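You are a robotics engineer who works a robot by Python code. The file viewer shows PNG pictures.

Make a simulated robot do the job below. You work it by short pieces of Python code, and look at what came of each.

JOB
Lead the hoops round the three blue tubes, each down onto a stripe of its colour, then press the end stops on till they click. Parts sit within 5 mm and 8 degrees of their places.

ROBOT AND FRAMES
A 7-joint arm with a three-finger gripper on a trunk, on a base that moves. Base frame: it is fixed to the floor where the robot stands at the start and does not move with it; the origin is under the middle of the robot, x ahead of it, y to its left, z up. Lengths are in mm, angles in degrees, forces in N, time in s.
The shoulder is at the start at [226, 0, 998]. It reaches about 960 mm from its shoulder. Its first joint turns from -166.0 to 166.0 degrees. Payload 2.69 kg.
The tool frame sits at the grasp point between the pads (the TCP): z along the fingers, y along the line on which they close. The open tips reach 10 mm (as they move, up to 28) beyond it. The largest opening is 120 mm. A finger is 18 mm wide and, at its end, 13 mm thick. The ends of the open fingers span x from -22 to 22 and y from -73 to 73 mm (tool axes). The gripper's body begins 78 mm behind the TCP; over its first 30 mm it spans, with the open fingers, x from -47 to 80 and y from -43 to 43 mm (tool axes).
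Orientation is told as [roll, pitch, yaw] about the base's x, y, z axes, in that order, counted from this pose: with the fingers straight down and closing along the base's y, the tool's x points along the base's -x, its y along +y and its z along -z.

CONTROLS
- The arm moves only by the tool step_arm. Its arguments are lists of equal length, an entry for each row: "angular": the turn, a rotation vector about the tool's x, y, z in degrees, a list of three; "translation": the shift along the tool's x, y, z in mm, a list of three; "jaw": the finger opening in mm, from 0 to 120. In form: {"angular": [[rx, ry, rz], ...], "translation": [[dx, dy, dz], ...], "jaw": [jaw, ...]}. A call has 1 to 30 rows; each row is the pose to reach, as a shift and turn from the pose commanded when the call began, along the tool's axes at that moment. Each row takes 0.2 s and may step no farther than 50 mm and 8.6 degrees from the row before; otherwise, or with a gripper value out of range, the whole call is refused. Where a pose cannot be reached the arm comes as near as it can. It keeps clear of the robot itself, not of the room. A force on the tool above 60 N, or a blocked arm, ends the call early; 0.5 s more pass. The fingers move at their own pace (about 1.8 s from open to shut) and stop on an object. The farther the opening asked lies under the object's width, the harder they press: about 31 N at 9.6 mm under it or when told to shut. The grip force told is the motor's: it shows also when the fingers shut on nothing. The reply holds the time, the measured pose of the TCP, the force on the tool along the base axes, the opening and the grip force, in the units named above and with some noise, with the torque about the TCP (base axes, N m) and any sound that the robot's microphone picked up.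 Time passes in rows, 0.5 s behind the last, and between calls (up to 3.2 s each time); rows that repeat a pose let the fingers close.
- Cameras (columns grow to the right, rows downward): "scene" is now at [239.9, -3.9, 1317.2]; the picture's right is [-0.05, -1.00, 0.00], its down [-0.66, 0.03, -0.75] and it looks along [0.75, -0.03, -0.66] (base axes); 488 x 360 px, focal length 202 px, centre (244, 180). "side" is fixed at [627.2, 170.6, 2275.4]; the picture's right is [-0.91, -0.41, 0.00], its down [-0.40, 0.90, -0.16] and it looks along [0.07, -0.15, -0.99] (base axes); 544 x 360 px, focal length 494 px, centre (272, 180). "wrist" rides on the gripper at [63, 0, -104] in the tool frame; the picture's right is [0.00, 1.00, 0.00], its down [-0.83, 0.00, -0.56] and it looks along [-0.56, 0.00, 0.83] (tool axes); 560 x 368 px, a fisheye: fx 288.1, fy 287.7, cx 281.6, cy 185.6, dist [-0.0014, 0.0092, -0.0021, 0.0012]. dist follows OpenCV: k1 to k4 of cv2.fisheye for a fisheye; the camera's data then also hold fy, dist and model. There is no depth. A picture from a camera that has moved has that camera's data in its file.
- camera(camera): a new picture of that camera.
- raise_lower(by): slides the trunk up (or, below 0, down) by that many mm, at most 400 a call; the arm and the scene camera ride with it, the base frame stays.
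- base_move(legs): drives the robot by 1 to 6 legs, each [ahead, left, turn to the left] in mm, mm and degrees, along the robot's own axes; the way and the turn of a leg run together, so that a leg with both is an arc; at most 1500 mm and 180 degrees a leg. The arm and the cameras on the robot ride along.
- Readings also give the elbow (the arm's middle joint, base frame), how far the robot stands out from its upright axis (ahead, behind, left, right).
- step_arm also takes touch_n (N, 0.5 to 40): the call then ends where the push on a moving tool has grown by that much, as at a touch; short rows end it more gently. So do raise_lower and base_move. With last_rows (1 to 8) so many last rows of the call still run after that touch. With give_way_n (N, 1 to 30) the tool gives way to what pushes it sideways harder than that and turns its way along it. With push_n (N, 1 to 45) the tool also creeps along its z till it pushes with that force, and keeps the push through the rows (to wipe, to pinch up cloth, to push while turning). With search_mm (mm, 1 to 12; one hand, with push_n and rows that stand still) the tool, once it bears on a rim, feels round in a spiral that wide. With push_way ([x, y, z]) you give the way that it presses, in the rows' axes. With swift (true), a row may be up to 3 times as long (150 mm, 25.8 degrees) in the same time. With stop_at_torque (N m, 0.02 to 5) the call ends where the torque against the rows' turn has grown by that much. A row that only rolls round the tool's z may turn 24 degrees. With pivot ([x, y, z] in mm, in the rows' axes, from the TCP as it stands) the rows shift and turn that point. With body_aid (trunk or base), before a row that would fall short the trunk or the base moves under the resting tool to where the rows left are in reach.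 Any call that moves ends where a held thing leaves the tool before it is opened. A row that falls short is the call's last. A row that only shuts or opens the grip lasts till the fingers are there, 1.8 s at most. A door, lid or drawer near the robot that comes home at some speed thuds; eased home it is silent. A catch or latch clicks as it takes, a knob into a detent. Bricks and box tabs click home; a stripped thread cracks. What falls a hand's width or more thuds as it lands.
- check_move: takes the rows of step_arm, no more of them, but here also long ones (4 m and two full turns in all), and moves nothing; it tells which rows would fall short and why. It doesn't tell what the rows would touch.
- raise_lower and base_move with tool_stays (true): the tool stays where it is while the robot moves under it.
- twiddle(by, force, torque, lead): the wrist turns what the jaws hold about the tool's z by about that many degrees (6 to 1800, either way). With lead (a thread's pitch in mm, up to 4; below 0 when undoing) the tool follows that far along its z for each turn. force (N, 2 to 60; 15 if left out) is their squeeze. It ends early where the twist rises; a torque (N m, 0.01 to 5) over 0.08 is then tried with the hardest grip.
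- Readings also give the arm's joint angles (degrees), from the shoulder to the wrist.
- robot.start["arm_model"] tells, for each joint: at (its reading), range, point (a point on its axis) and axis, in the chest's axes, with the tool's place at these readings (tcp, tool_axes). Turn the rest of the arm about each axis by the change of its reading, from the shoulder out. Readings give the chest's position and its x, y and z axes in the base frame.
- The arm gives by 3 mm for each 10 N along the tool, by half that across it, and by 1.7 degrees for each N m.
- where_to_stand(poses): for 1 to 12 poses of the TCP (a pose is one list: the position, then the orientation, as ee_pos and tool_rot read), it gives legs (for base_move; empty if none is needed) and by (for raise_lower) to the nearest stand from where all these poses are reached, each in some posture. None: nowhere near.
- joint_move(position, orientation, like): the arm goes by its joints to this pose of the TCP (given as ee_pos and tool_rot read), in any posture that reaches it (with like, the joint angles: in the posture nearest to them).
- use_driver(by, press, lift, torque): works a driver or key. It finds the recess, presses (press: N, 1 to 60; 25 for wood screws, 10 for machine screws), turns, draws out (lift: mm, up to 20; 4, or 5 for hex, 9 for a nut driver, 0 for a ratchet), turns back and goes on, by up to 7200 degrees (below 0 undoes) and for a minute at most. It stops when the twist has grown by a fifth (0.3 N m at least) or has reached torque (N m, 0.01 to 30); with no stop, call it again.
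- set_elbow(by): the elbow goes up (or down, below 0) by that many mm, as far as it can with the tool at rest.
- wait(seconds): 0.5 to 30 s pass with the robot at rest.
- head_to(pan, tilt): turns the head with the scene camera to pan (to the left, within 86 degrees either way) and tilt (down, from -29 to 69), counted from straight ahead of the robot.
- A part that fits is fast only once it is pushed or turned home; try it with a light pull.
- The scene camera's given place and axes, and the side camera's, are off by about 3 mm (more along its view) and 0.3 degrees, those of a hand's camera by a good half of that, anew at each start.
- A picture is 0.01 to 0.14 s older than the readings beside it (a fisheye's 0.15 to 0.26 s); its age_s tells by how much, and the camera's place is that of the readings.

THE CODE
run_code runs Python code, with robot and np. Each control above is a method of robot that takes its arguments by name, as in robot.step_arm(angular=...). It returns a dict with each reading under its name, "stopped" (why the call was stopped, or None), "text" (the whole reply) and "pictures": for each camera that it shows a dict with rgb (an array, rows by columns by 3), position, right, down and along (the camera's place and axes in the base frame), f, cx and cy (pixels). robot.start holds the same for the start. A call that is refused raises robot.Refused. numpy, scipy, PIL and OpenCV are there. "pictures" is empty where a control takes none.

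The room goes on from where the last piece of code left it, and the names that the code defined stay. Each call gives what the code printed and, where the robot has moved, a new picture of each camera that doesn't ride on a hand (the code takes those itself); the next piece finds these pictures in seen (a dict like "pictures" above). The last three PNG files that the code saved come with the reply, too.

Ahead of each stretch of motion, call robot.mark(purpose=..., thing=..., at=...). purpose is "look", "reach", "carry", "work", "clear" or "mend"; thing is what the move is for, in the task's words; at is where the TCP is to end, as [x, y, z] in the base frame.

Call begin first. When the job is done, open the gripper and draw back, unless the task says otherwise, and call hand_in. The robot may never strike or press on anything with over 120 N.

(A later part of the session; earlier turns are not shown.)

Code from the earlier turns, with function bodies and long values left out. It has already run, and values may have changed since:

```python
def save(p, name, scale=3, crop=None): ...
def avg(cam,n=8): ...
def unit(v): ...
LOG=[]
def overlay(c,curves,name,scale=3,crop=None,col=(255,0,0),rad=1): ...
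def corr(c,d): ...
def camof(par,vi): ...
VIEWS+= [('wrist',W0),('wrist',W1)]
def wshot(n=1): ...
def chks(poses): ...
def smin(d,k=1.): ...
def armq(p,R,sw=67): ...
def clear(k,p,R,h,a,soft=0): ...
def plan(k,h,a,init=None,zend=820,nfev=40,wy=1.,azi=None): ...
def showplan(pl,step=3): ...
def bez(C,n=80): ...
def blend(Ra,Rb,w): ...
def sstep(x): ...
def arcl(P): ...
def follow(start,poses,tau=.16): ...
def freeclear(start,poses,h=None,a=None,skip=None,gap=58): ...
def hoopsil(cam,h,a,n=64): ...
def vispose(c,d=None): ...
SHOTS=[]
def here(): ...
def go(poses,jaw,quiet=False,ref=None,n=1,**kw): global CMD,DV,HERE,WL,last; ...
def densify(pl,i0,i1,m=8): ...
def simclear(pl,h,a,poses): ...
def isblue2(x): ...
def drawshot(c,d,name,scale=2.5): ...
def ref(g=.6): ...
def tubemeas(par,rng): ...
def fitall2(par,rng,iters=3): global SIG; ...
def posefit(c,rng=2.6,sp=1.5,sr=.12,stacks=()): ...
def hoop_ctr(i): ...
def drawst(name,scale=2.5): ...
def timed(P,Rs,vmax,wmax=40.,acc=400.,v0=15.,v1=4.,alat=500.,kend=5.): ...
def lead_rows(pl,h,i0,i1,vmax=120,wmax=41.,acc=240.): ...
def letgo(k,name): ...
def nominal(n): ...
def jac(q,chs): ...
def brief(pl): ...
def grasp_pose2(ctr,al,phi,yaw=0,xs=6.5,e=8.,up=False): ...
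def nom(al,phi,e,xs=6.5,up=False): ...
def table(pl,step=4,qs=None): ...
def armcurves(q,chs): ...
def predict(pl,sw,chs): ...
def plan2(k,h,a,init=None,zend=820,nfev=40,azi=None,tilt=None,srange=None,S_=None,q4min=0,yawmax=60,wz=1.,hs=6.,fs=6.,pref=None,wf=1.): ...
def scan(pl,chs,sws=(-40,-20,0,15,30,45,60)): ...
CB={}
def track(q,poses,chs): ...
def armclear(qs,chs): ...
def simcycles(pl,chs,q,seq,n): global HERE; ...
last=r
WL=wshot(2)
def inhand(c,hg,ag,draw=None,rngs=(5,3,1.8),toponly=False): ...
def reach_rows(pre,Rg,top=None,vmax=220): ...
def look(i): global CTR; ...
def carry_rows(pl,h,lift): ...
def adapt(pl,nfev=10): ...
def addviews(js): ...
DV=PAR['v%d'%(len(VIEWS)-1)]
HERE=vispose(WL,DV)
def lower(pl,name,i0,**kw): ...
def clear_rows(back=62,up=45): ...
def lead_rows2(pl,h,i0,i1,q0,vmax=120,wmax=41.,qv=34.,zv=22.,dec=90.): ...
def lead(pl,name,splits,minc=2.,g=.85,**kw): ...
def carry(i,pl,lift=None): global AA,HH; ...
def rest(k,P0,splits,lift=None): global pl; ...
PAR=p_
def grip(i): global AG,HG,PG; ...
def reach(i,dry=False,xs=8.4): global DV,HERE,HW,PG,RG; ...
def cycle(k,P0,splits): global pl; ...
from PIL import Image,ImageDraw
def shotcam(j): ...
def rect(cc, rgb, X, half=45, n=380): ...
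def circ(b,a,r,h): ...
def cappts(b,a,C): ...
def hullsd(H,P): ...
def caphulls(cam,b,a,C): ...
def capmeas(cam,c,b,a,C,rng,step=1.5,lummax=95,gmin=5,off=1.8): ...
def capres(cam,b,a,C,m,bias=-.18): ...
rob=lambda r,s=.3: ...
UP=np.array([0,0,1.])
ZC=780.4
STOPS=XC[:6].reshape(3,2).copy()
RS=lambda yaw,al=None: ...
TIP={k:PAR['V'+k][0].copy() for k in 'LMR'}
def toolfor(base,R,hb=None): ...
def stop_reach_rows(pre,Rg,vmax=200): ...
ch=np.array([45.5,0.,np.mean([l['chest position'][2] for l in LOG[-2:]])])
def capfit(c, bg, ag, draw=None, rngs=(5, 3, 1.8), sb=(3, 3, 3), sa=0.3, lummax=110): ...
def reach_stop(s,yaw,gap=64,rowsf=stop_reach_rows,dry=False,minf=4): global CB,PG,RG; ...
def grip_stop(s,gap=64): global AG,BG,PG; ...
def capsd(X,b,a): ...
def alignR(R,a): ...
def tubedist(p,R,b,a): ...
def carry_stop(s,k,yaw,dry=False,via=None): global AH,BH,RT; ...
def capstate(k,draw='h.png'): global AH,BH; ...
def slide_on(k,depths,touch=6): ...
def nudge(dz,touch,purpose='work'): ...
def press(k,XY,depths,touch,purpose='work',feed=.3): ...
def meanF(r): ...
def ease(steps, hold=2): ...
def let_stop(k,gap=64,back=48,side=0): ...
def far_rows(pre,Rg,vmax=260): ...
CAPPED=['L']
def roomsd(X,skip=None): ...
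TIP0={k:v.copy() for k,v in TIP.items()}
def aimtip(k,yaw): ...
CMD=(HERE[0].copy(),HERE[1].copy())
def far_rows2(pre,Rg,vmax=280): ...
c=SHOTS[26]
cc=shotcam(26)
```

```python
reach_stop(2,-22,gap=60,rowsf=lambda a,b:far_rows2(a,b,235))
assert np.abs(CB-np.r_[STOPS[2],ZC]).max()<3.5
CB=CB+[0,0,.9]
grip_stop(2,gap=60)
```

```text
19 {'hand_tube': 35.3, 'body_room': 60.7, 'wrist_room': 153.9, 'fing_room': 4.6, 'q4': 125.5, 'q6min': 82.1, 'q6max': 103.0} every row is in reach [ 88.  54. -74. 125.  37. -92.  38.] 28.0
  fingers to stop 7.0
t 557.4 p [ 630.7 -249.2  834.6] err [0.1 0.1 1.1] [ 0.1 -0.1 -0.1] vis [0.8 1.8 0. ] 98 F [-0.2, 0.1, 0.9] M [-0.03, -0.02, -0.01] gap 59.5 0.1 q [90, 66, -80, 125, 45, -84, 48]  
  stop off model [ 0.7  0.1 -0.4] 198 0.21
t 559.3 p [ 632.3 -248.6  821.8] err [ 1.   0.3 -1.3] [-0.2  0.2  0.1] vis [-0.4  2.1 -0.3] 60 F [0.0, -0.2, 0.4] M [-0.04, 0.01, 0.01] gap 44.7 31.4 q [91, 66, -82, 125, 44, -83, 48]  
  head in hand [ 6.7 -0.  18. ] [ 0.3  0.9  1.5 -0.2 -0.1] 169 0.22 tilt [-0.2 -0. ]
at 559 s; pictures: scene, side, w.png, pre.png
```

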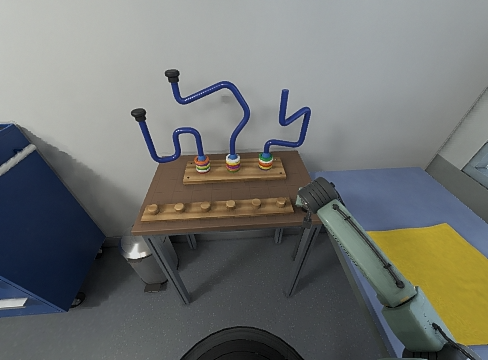

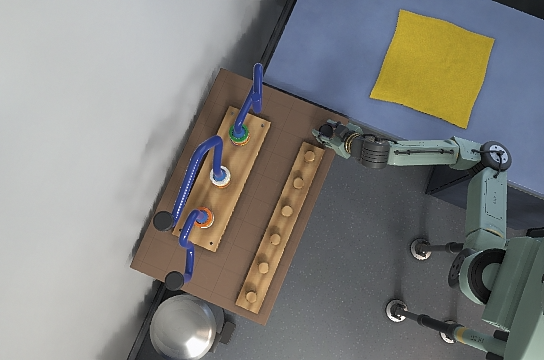

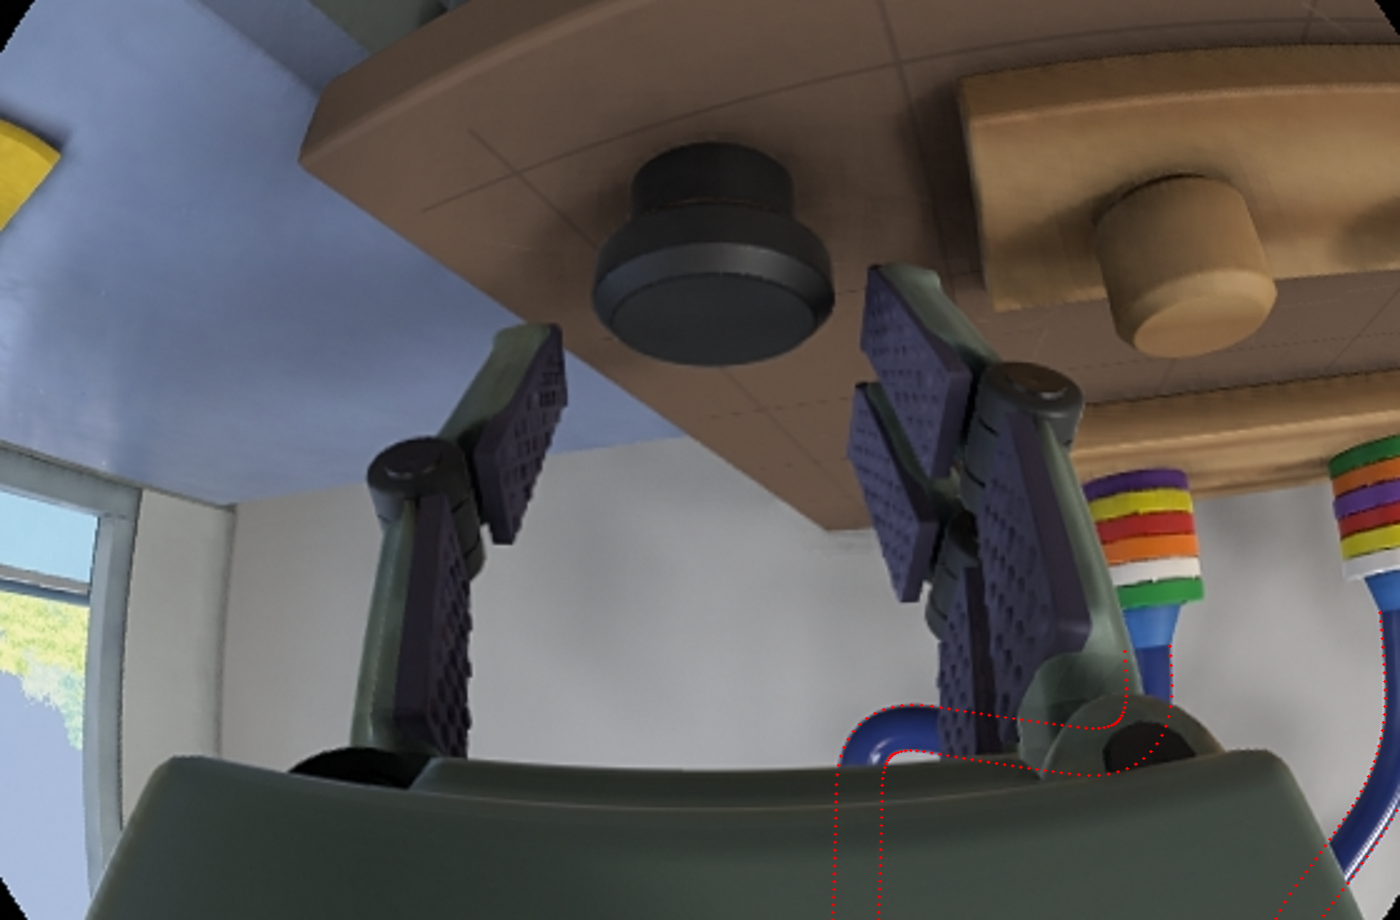

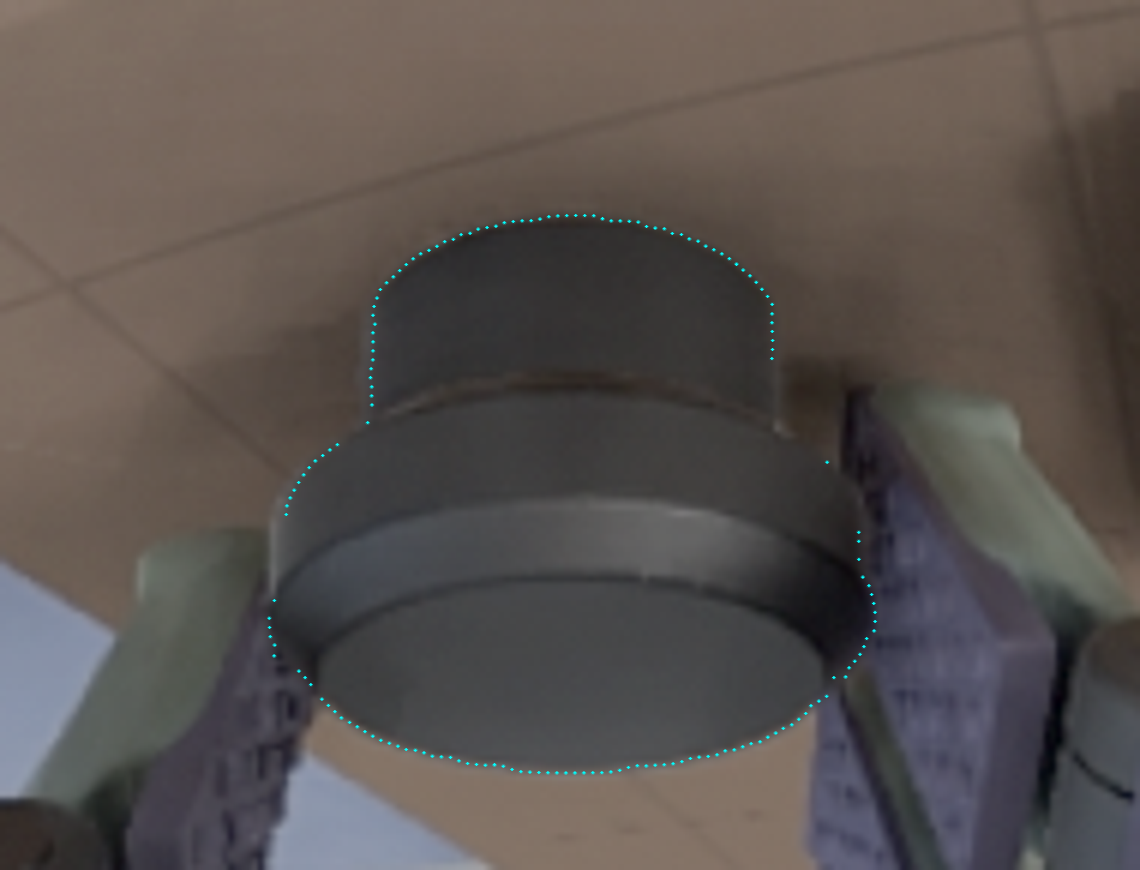

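```python
aimtip('R',-14)
carry_stop(2,'R',-14,via=lambda c0,c1,zh:[c0,c0+UP*110,np.r_[c0[:2]*.75+c1[:2]*.25,c0[2]+260],c1-zh*75+UP*35,c1-zh*15+UP*50,c1])
cc=corr(corr(WL,PAR['cwrist']),DV); overlay(dict(cc,rgb=WL['rgb']),[circ(TIP0['R'],UP,10.3,0)[::3]],'m.png',8,(230,40,340,130))
```

```text
17 {'hand_tube': 17.1, 'body_room': 59.2, 'wrist_room': 152.7, 'fing_room': 7.8, 'q4': 124.6, 'q6min': 82.2, 'q6max': 100.3} stop to tubes 7.5 21.4 every row is in reach [ 47. 107. -57.  67.  70. -94.  32.] 84.0
t 563.1 p [ 817.  -161.4 1191.1] err [ 0.6  1.9 -0.5] [-0.2  0.1  0.2] vis [1.  1.2 1. ] 230 F [1.0, 0.6, -0.6] M [-0.01, -0.02, 0.02] gap 44.7 31.1 q [47, 107, -57, 68, 70, -94, 32]  
  head in hand [ 7.3 -0.1 17.1] [ 0.6 -0.1 -0.8 -0.5  0.2] 162 0.22 tilt [-0.6  0.4] mouth to tip [-0.2  1.9  7.8]
at 563 s; pictures: scene, side, h.png, w.png, m.png
```

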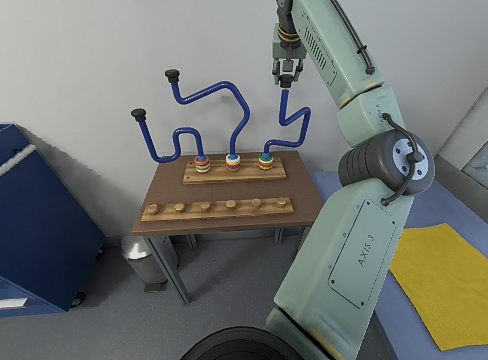

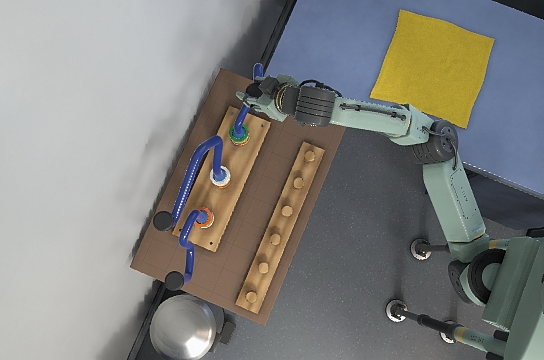

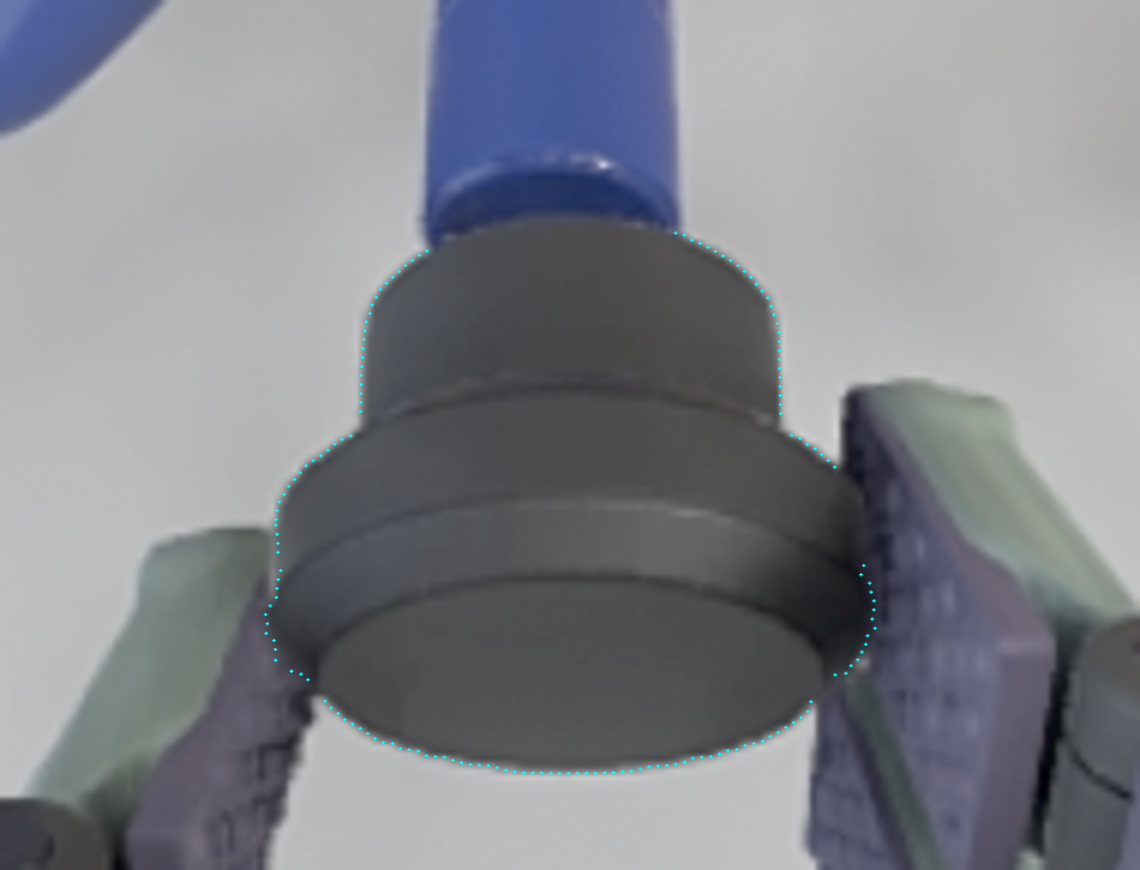

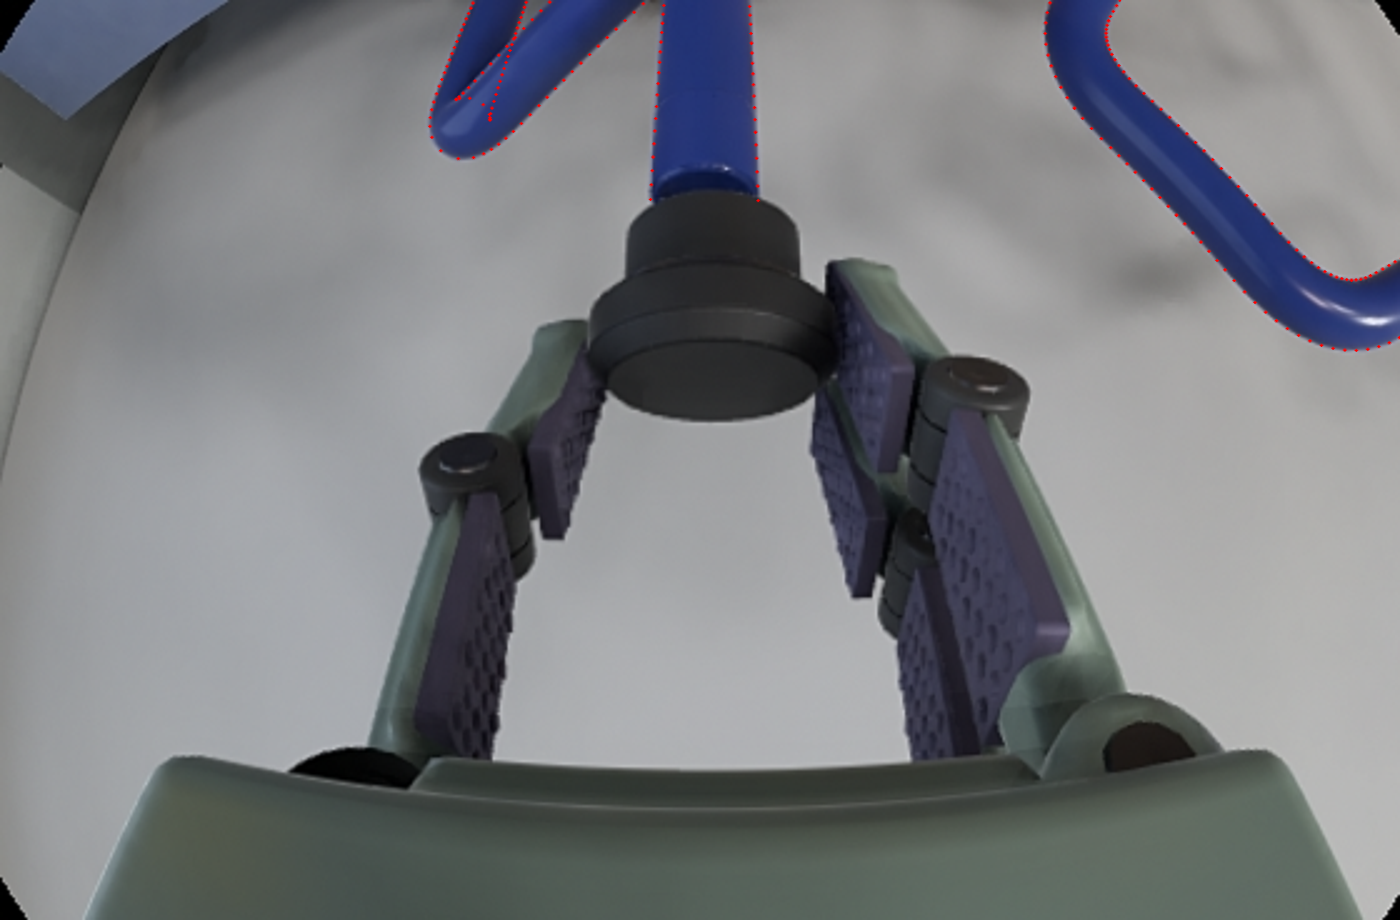

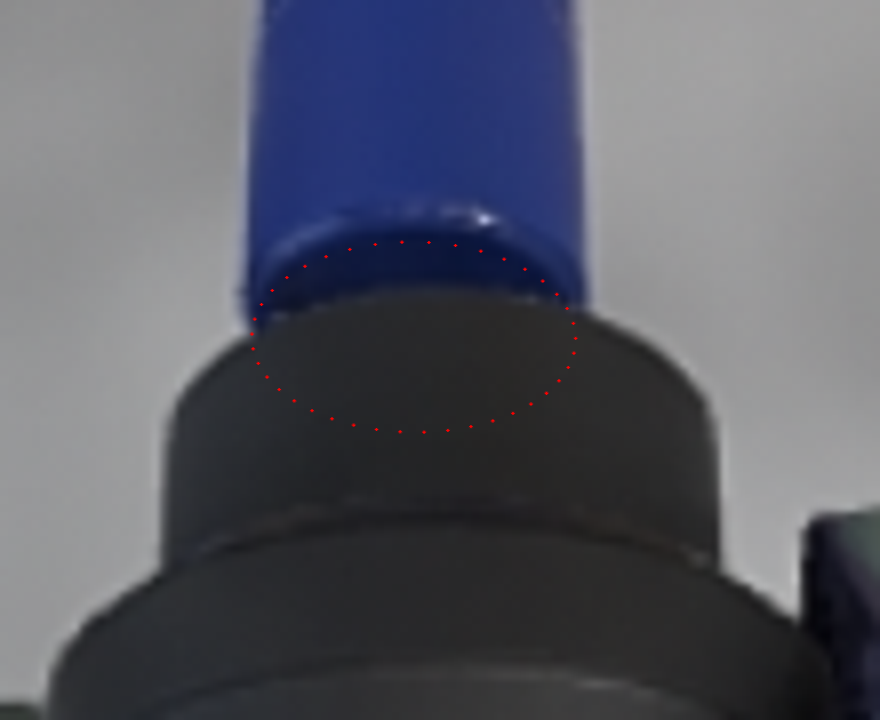

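```python
TIP['R'][2]=1140.5
p0,Ra=here(); XY=(TIP['R']-Ra@(BH+BG)/2)[:2]
d=press('R',XY,[-6,-3,-.5,1.5,5,9,13,16,18.5,20.5,22.5,24.5,26,26,26],20,feed=.22)
```

```text
t 566.2 p [ 817.  -163.4 1165.2] err [-1.8  0.3  8.9] [ 0.  -0.9 -0.1] vis [0.4 0.1 0. ] 258 F [4.1, 0.6, 18.7] M [0.05, -0.09, -0.02] gap 44.7 30.4 q [49, 104, -58, 72, 69, -92, 34]  ['heard: snap']
['mean force: [4.92, 0.33, 18.8]', 'heard: snap']
  head in hand [ 6.8 -0.3 17.5] [-0.4 -0.2  0.4  1.2 -0.8] 181 0.22 tilt [-0.5 -0.6] mouth to tip [  0.5  -0.  -17. ]
at 566 s; pictures: scene, side, h.png
```

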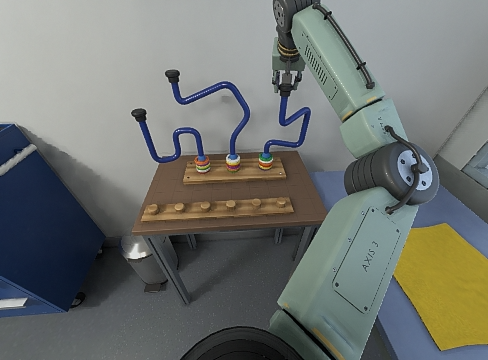

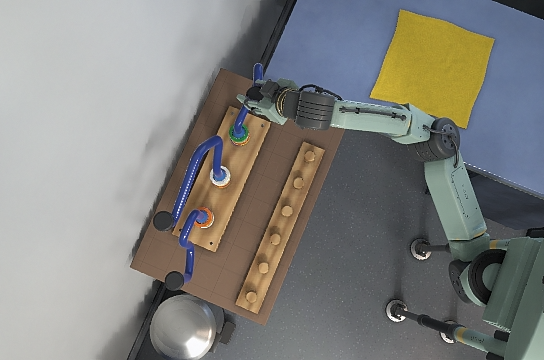

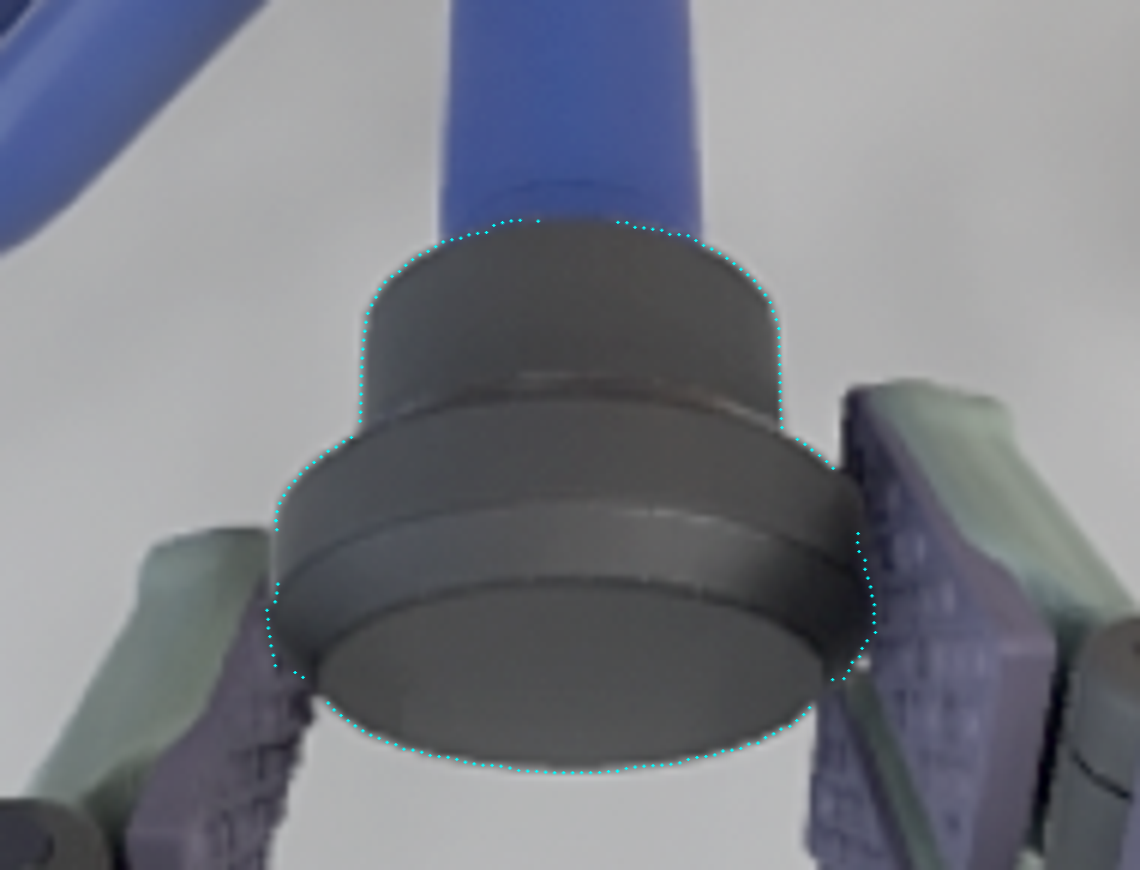

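```python
r=ease([(.5,0),(.85,0),(1,.3),(1,1.3)]); capstate('R')
```

```text
t 567.5 p [ 817.4 -163.5 1165.3] err [ 0.4 -0.1 -1.2] [ 0.1 -0.2 -0. ] vis [ 0.6  0.5 -0.9] 258 F [2.3, 1.6, -3.1] M [0.04, -0.18, -0.05] gap 44.7 30.5 q [49, 104, -58, 72, 69, -93, 34]  
  moved [ 0.4 -0.1  0.1] mean force [ 1.82  2.02 -2.4 ]
  head in hand [ 6.8 -0.3 17.5] [-0.  -0.   0.  -0.3 -0.2] 182 0.26 tilt [-0.2 -0.8] mouth to tip [  0.6  -0.  -17. ]
at 568 s; pictures: scene, side, h.png
```

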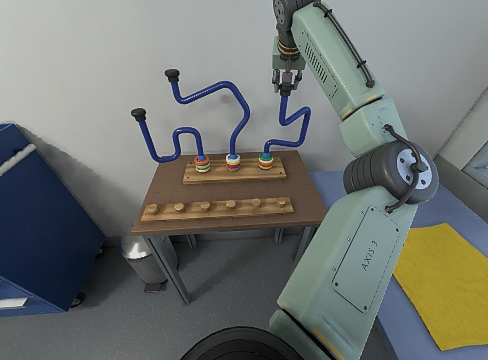

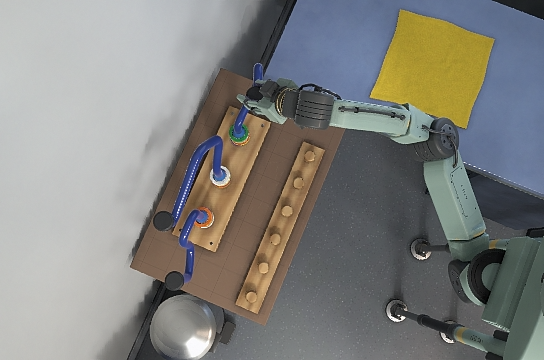

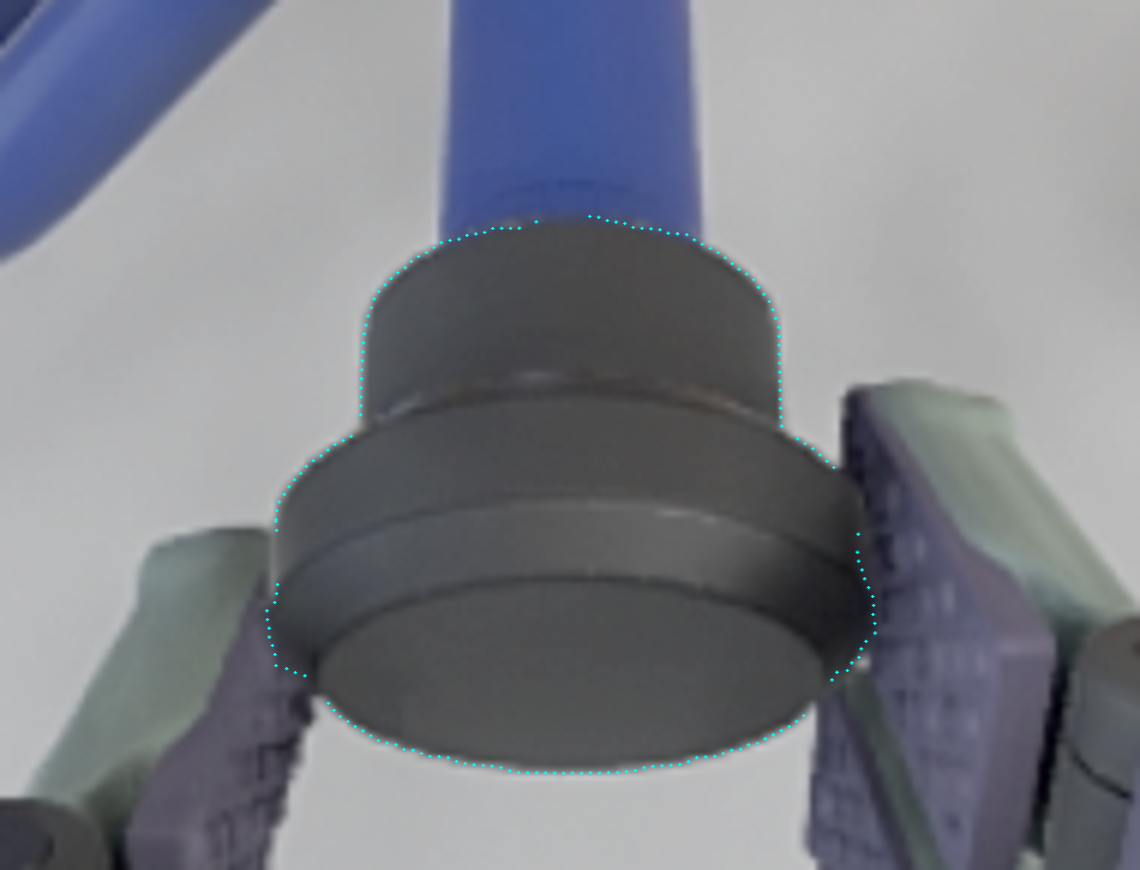

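```python
pc,Rc=CMD; p0=HERE[0].copy(); zh=unit(Rc[:,2]*[1,1,0]); p1=p0-zh*170+UP*5
C=bez([p0,p0-zh*35+UP*12,p0-zh*110+UP*15,p1],50); s_=arcl(C); Rs=blend(Rc,RS(-14,42),sstep((s_-50)/(s_[-1]-50)))
ps=[(p0,Rc)]+timed(C,Rs,190,acc=450,v0=30,v1=10,kend=6)[0]
fc=freeclear(here(),ps,gap=100); tx=chks(ps); qs=track(last['joint angles'],ps,ch); print(len(ps),fc,tx,qs[-1].round()); assert fc['hand_tube']>8 and 'every' in tx
robot.mark(purpose='clear',thing='end stop',at=p1.round().tolist())
r=go(ps,[62]+[min(120,62+12*j) for j in range(1,len(ps))],n=4,ref=(pc,Rc))
p,R=here(); b,a,x,n_,md=capfit(WL,R.T@(TIP['R']-16.5*UP-p),R.T@UP,sa=2); print('stop on tube',(p+R@b-TIP['R']).round(1),'tilt',np.degrees(R@a)[:2].round(1),n_,round(md,2))
save(WL,'w.png',2)
sc=avg('scene',8); save(sc,'sc.png',6,(120,55,330,230))
sd=avg('side',8); save(sd,'sd.png',4,(120,50,360,330))
print([ (l['time'],[t for t in l['text'].split('\n') if t.startswith('heard')]) for l in LOG if 'heard' in l['text']])
```

```text
8 {'hand_tube': 39.0, 'body_room': 302.0, 'wrist_room': 331.2, 'fing_room': 271.0, 'q4': 113.0, 'q6min': 95.2, 'q6max': 105.0} every row is in reach [  66.   99.  -47.  113.   73. -102.   54.]
t 569.4 p [ 655.2 -122.2 1170.1] err [ 2.6 -0.7 -0.2] [-0.1 -0.2 -0.2] vis [1.7 0.5 2.8] 714 F [-0.2, -0.9, -0.3] M [-0.03, 0.0, -0.05] gap 119.7 0.1 q [69, 102, -49, 113, 75, -98, 55]  
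stop on tube [  1.8  -0.6 -16.7] tilt [-0.9  0.7] 84 0.16
[(529.1, ['heard: snap']), (531.8, ['heard: pop']), (535.4, ['heard: snap']), (551.2, ['heard: snap']), (566.2, ['heard: snap'])]
at 569 s; pictures: scene, side, w.png, sc.png, sd.png
```

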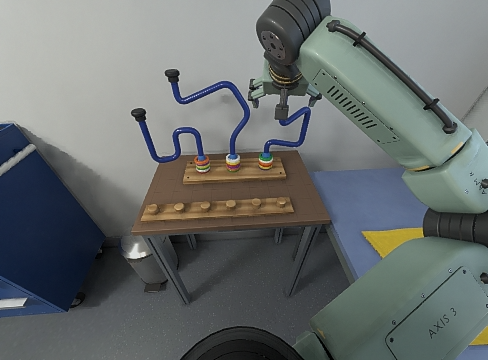

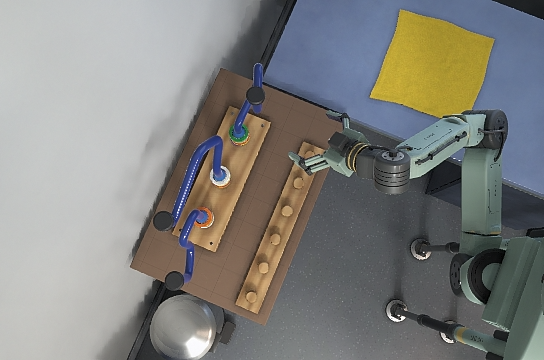

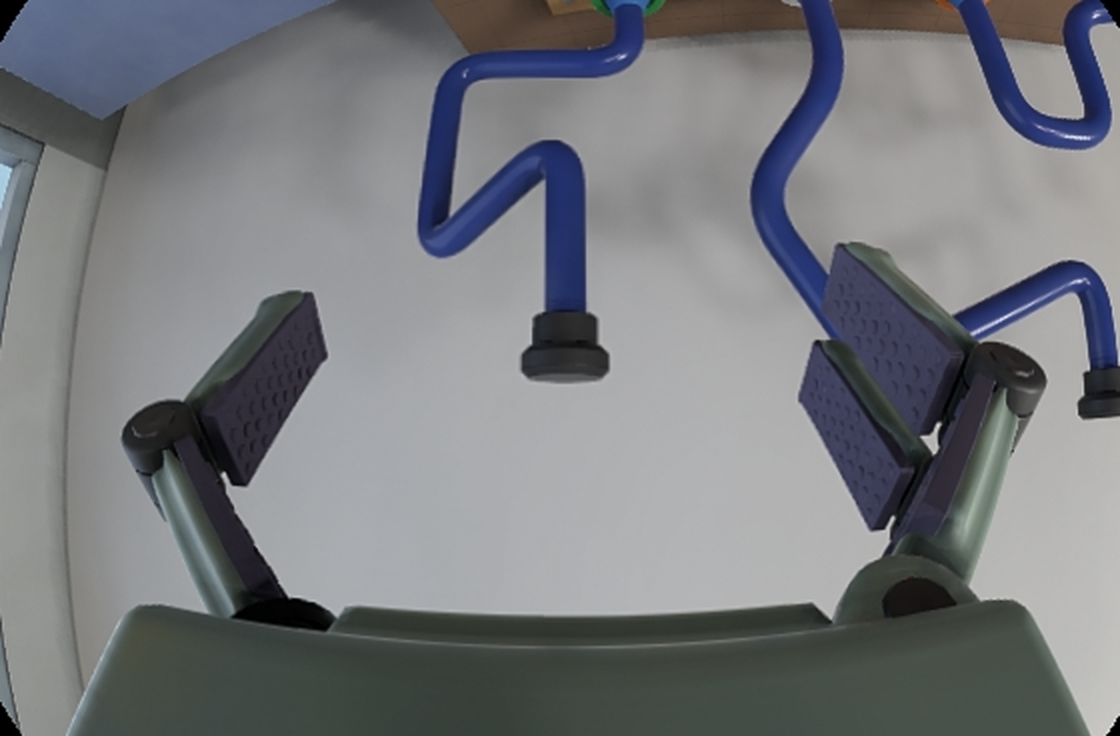

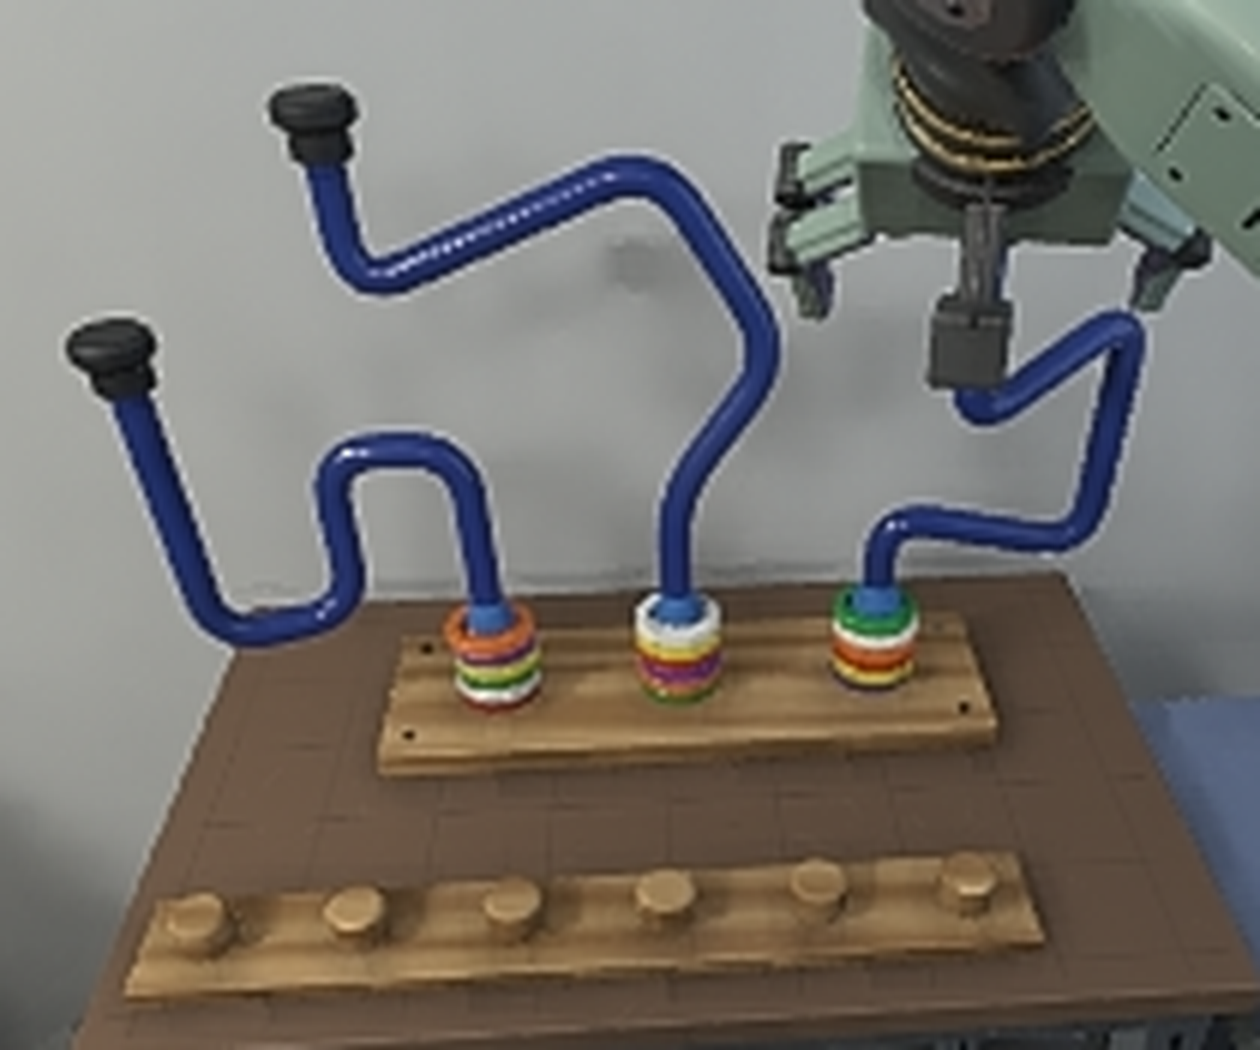

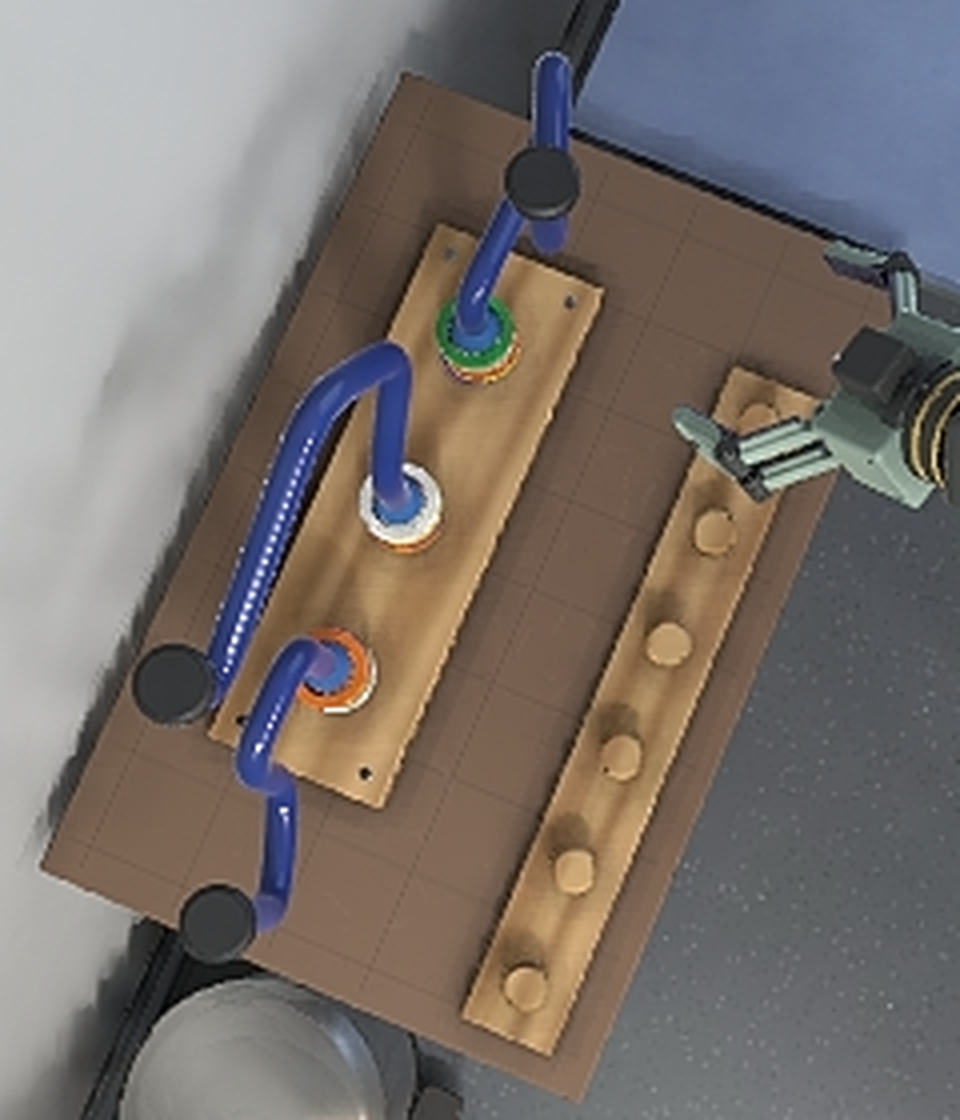

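```python
rowsI=[]
early=camof(PAR,8),VIEWS[8][1]['rgb']
e2=camof(PAR,5),VIEWS[5][1]['rgb']
top=[rect(*e2,np.r_[PAR['V'+k][-1,:2],832.],55,340) for k in 'LMR']
js=[j for j in range(len(SHOTS)) if SHOTS[j][0]['position'][2]<900 and SHOTS[j][0]['position'][0]>600][-6:]
print(js,[SHOTS[j][0]['position'].round().tolist() for j in js])
jl=[j for j in js if abs(vispose(*SHOTS[j][:2])[0][1]-107)<4][0]; jr=[j for j in js if abs(vispose(*SHOTS[j][:2])[0][1]+108)<4][0]
jm=[j for j in range(len(SHOTS)) if np.linalg.norm(vispose(*SHOTS[j][:2])[0]-[789.4,5.4,893.7])<.3][-1]
bot=[rect(shotcam(j),SHOTS[j][0]['rgb'],np.r_[PAR['V'+k][-1,:2],832.],55,340) for k,j in zip('LMR',(jl,jm,jr))]
Image.fromarray((255*(np.vstack([np.hstack(top),np.hstack(bot)])/255.)**1.5).astype(np.uint8)).save('m.png')
```

```text
[140, 141, 142, 143, 153, 154] [[733.0, 16.0, 841.0], [671.0, 13.0, 861.0], [622.0, 86.0, 873.0], [624.0, 89.0, 861.0], [624.0, -102.0, 873.0], [623.0, -102.0, 858.0]]
at 569 s; pictures: m.png
```

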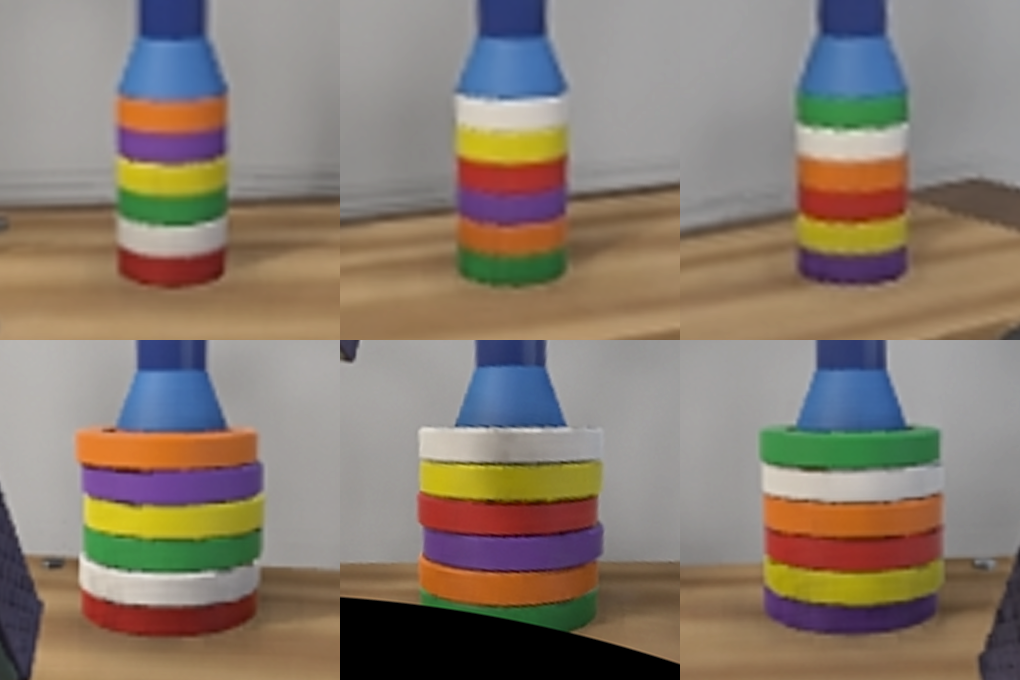

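Request:
hand_in()

```text
Handed in.
```

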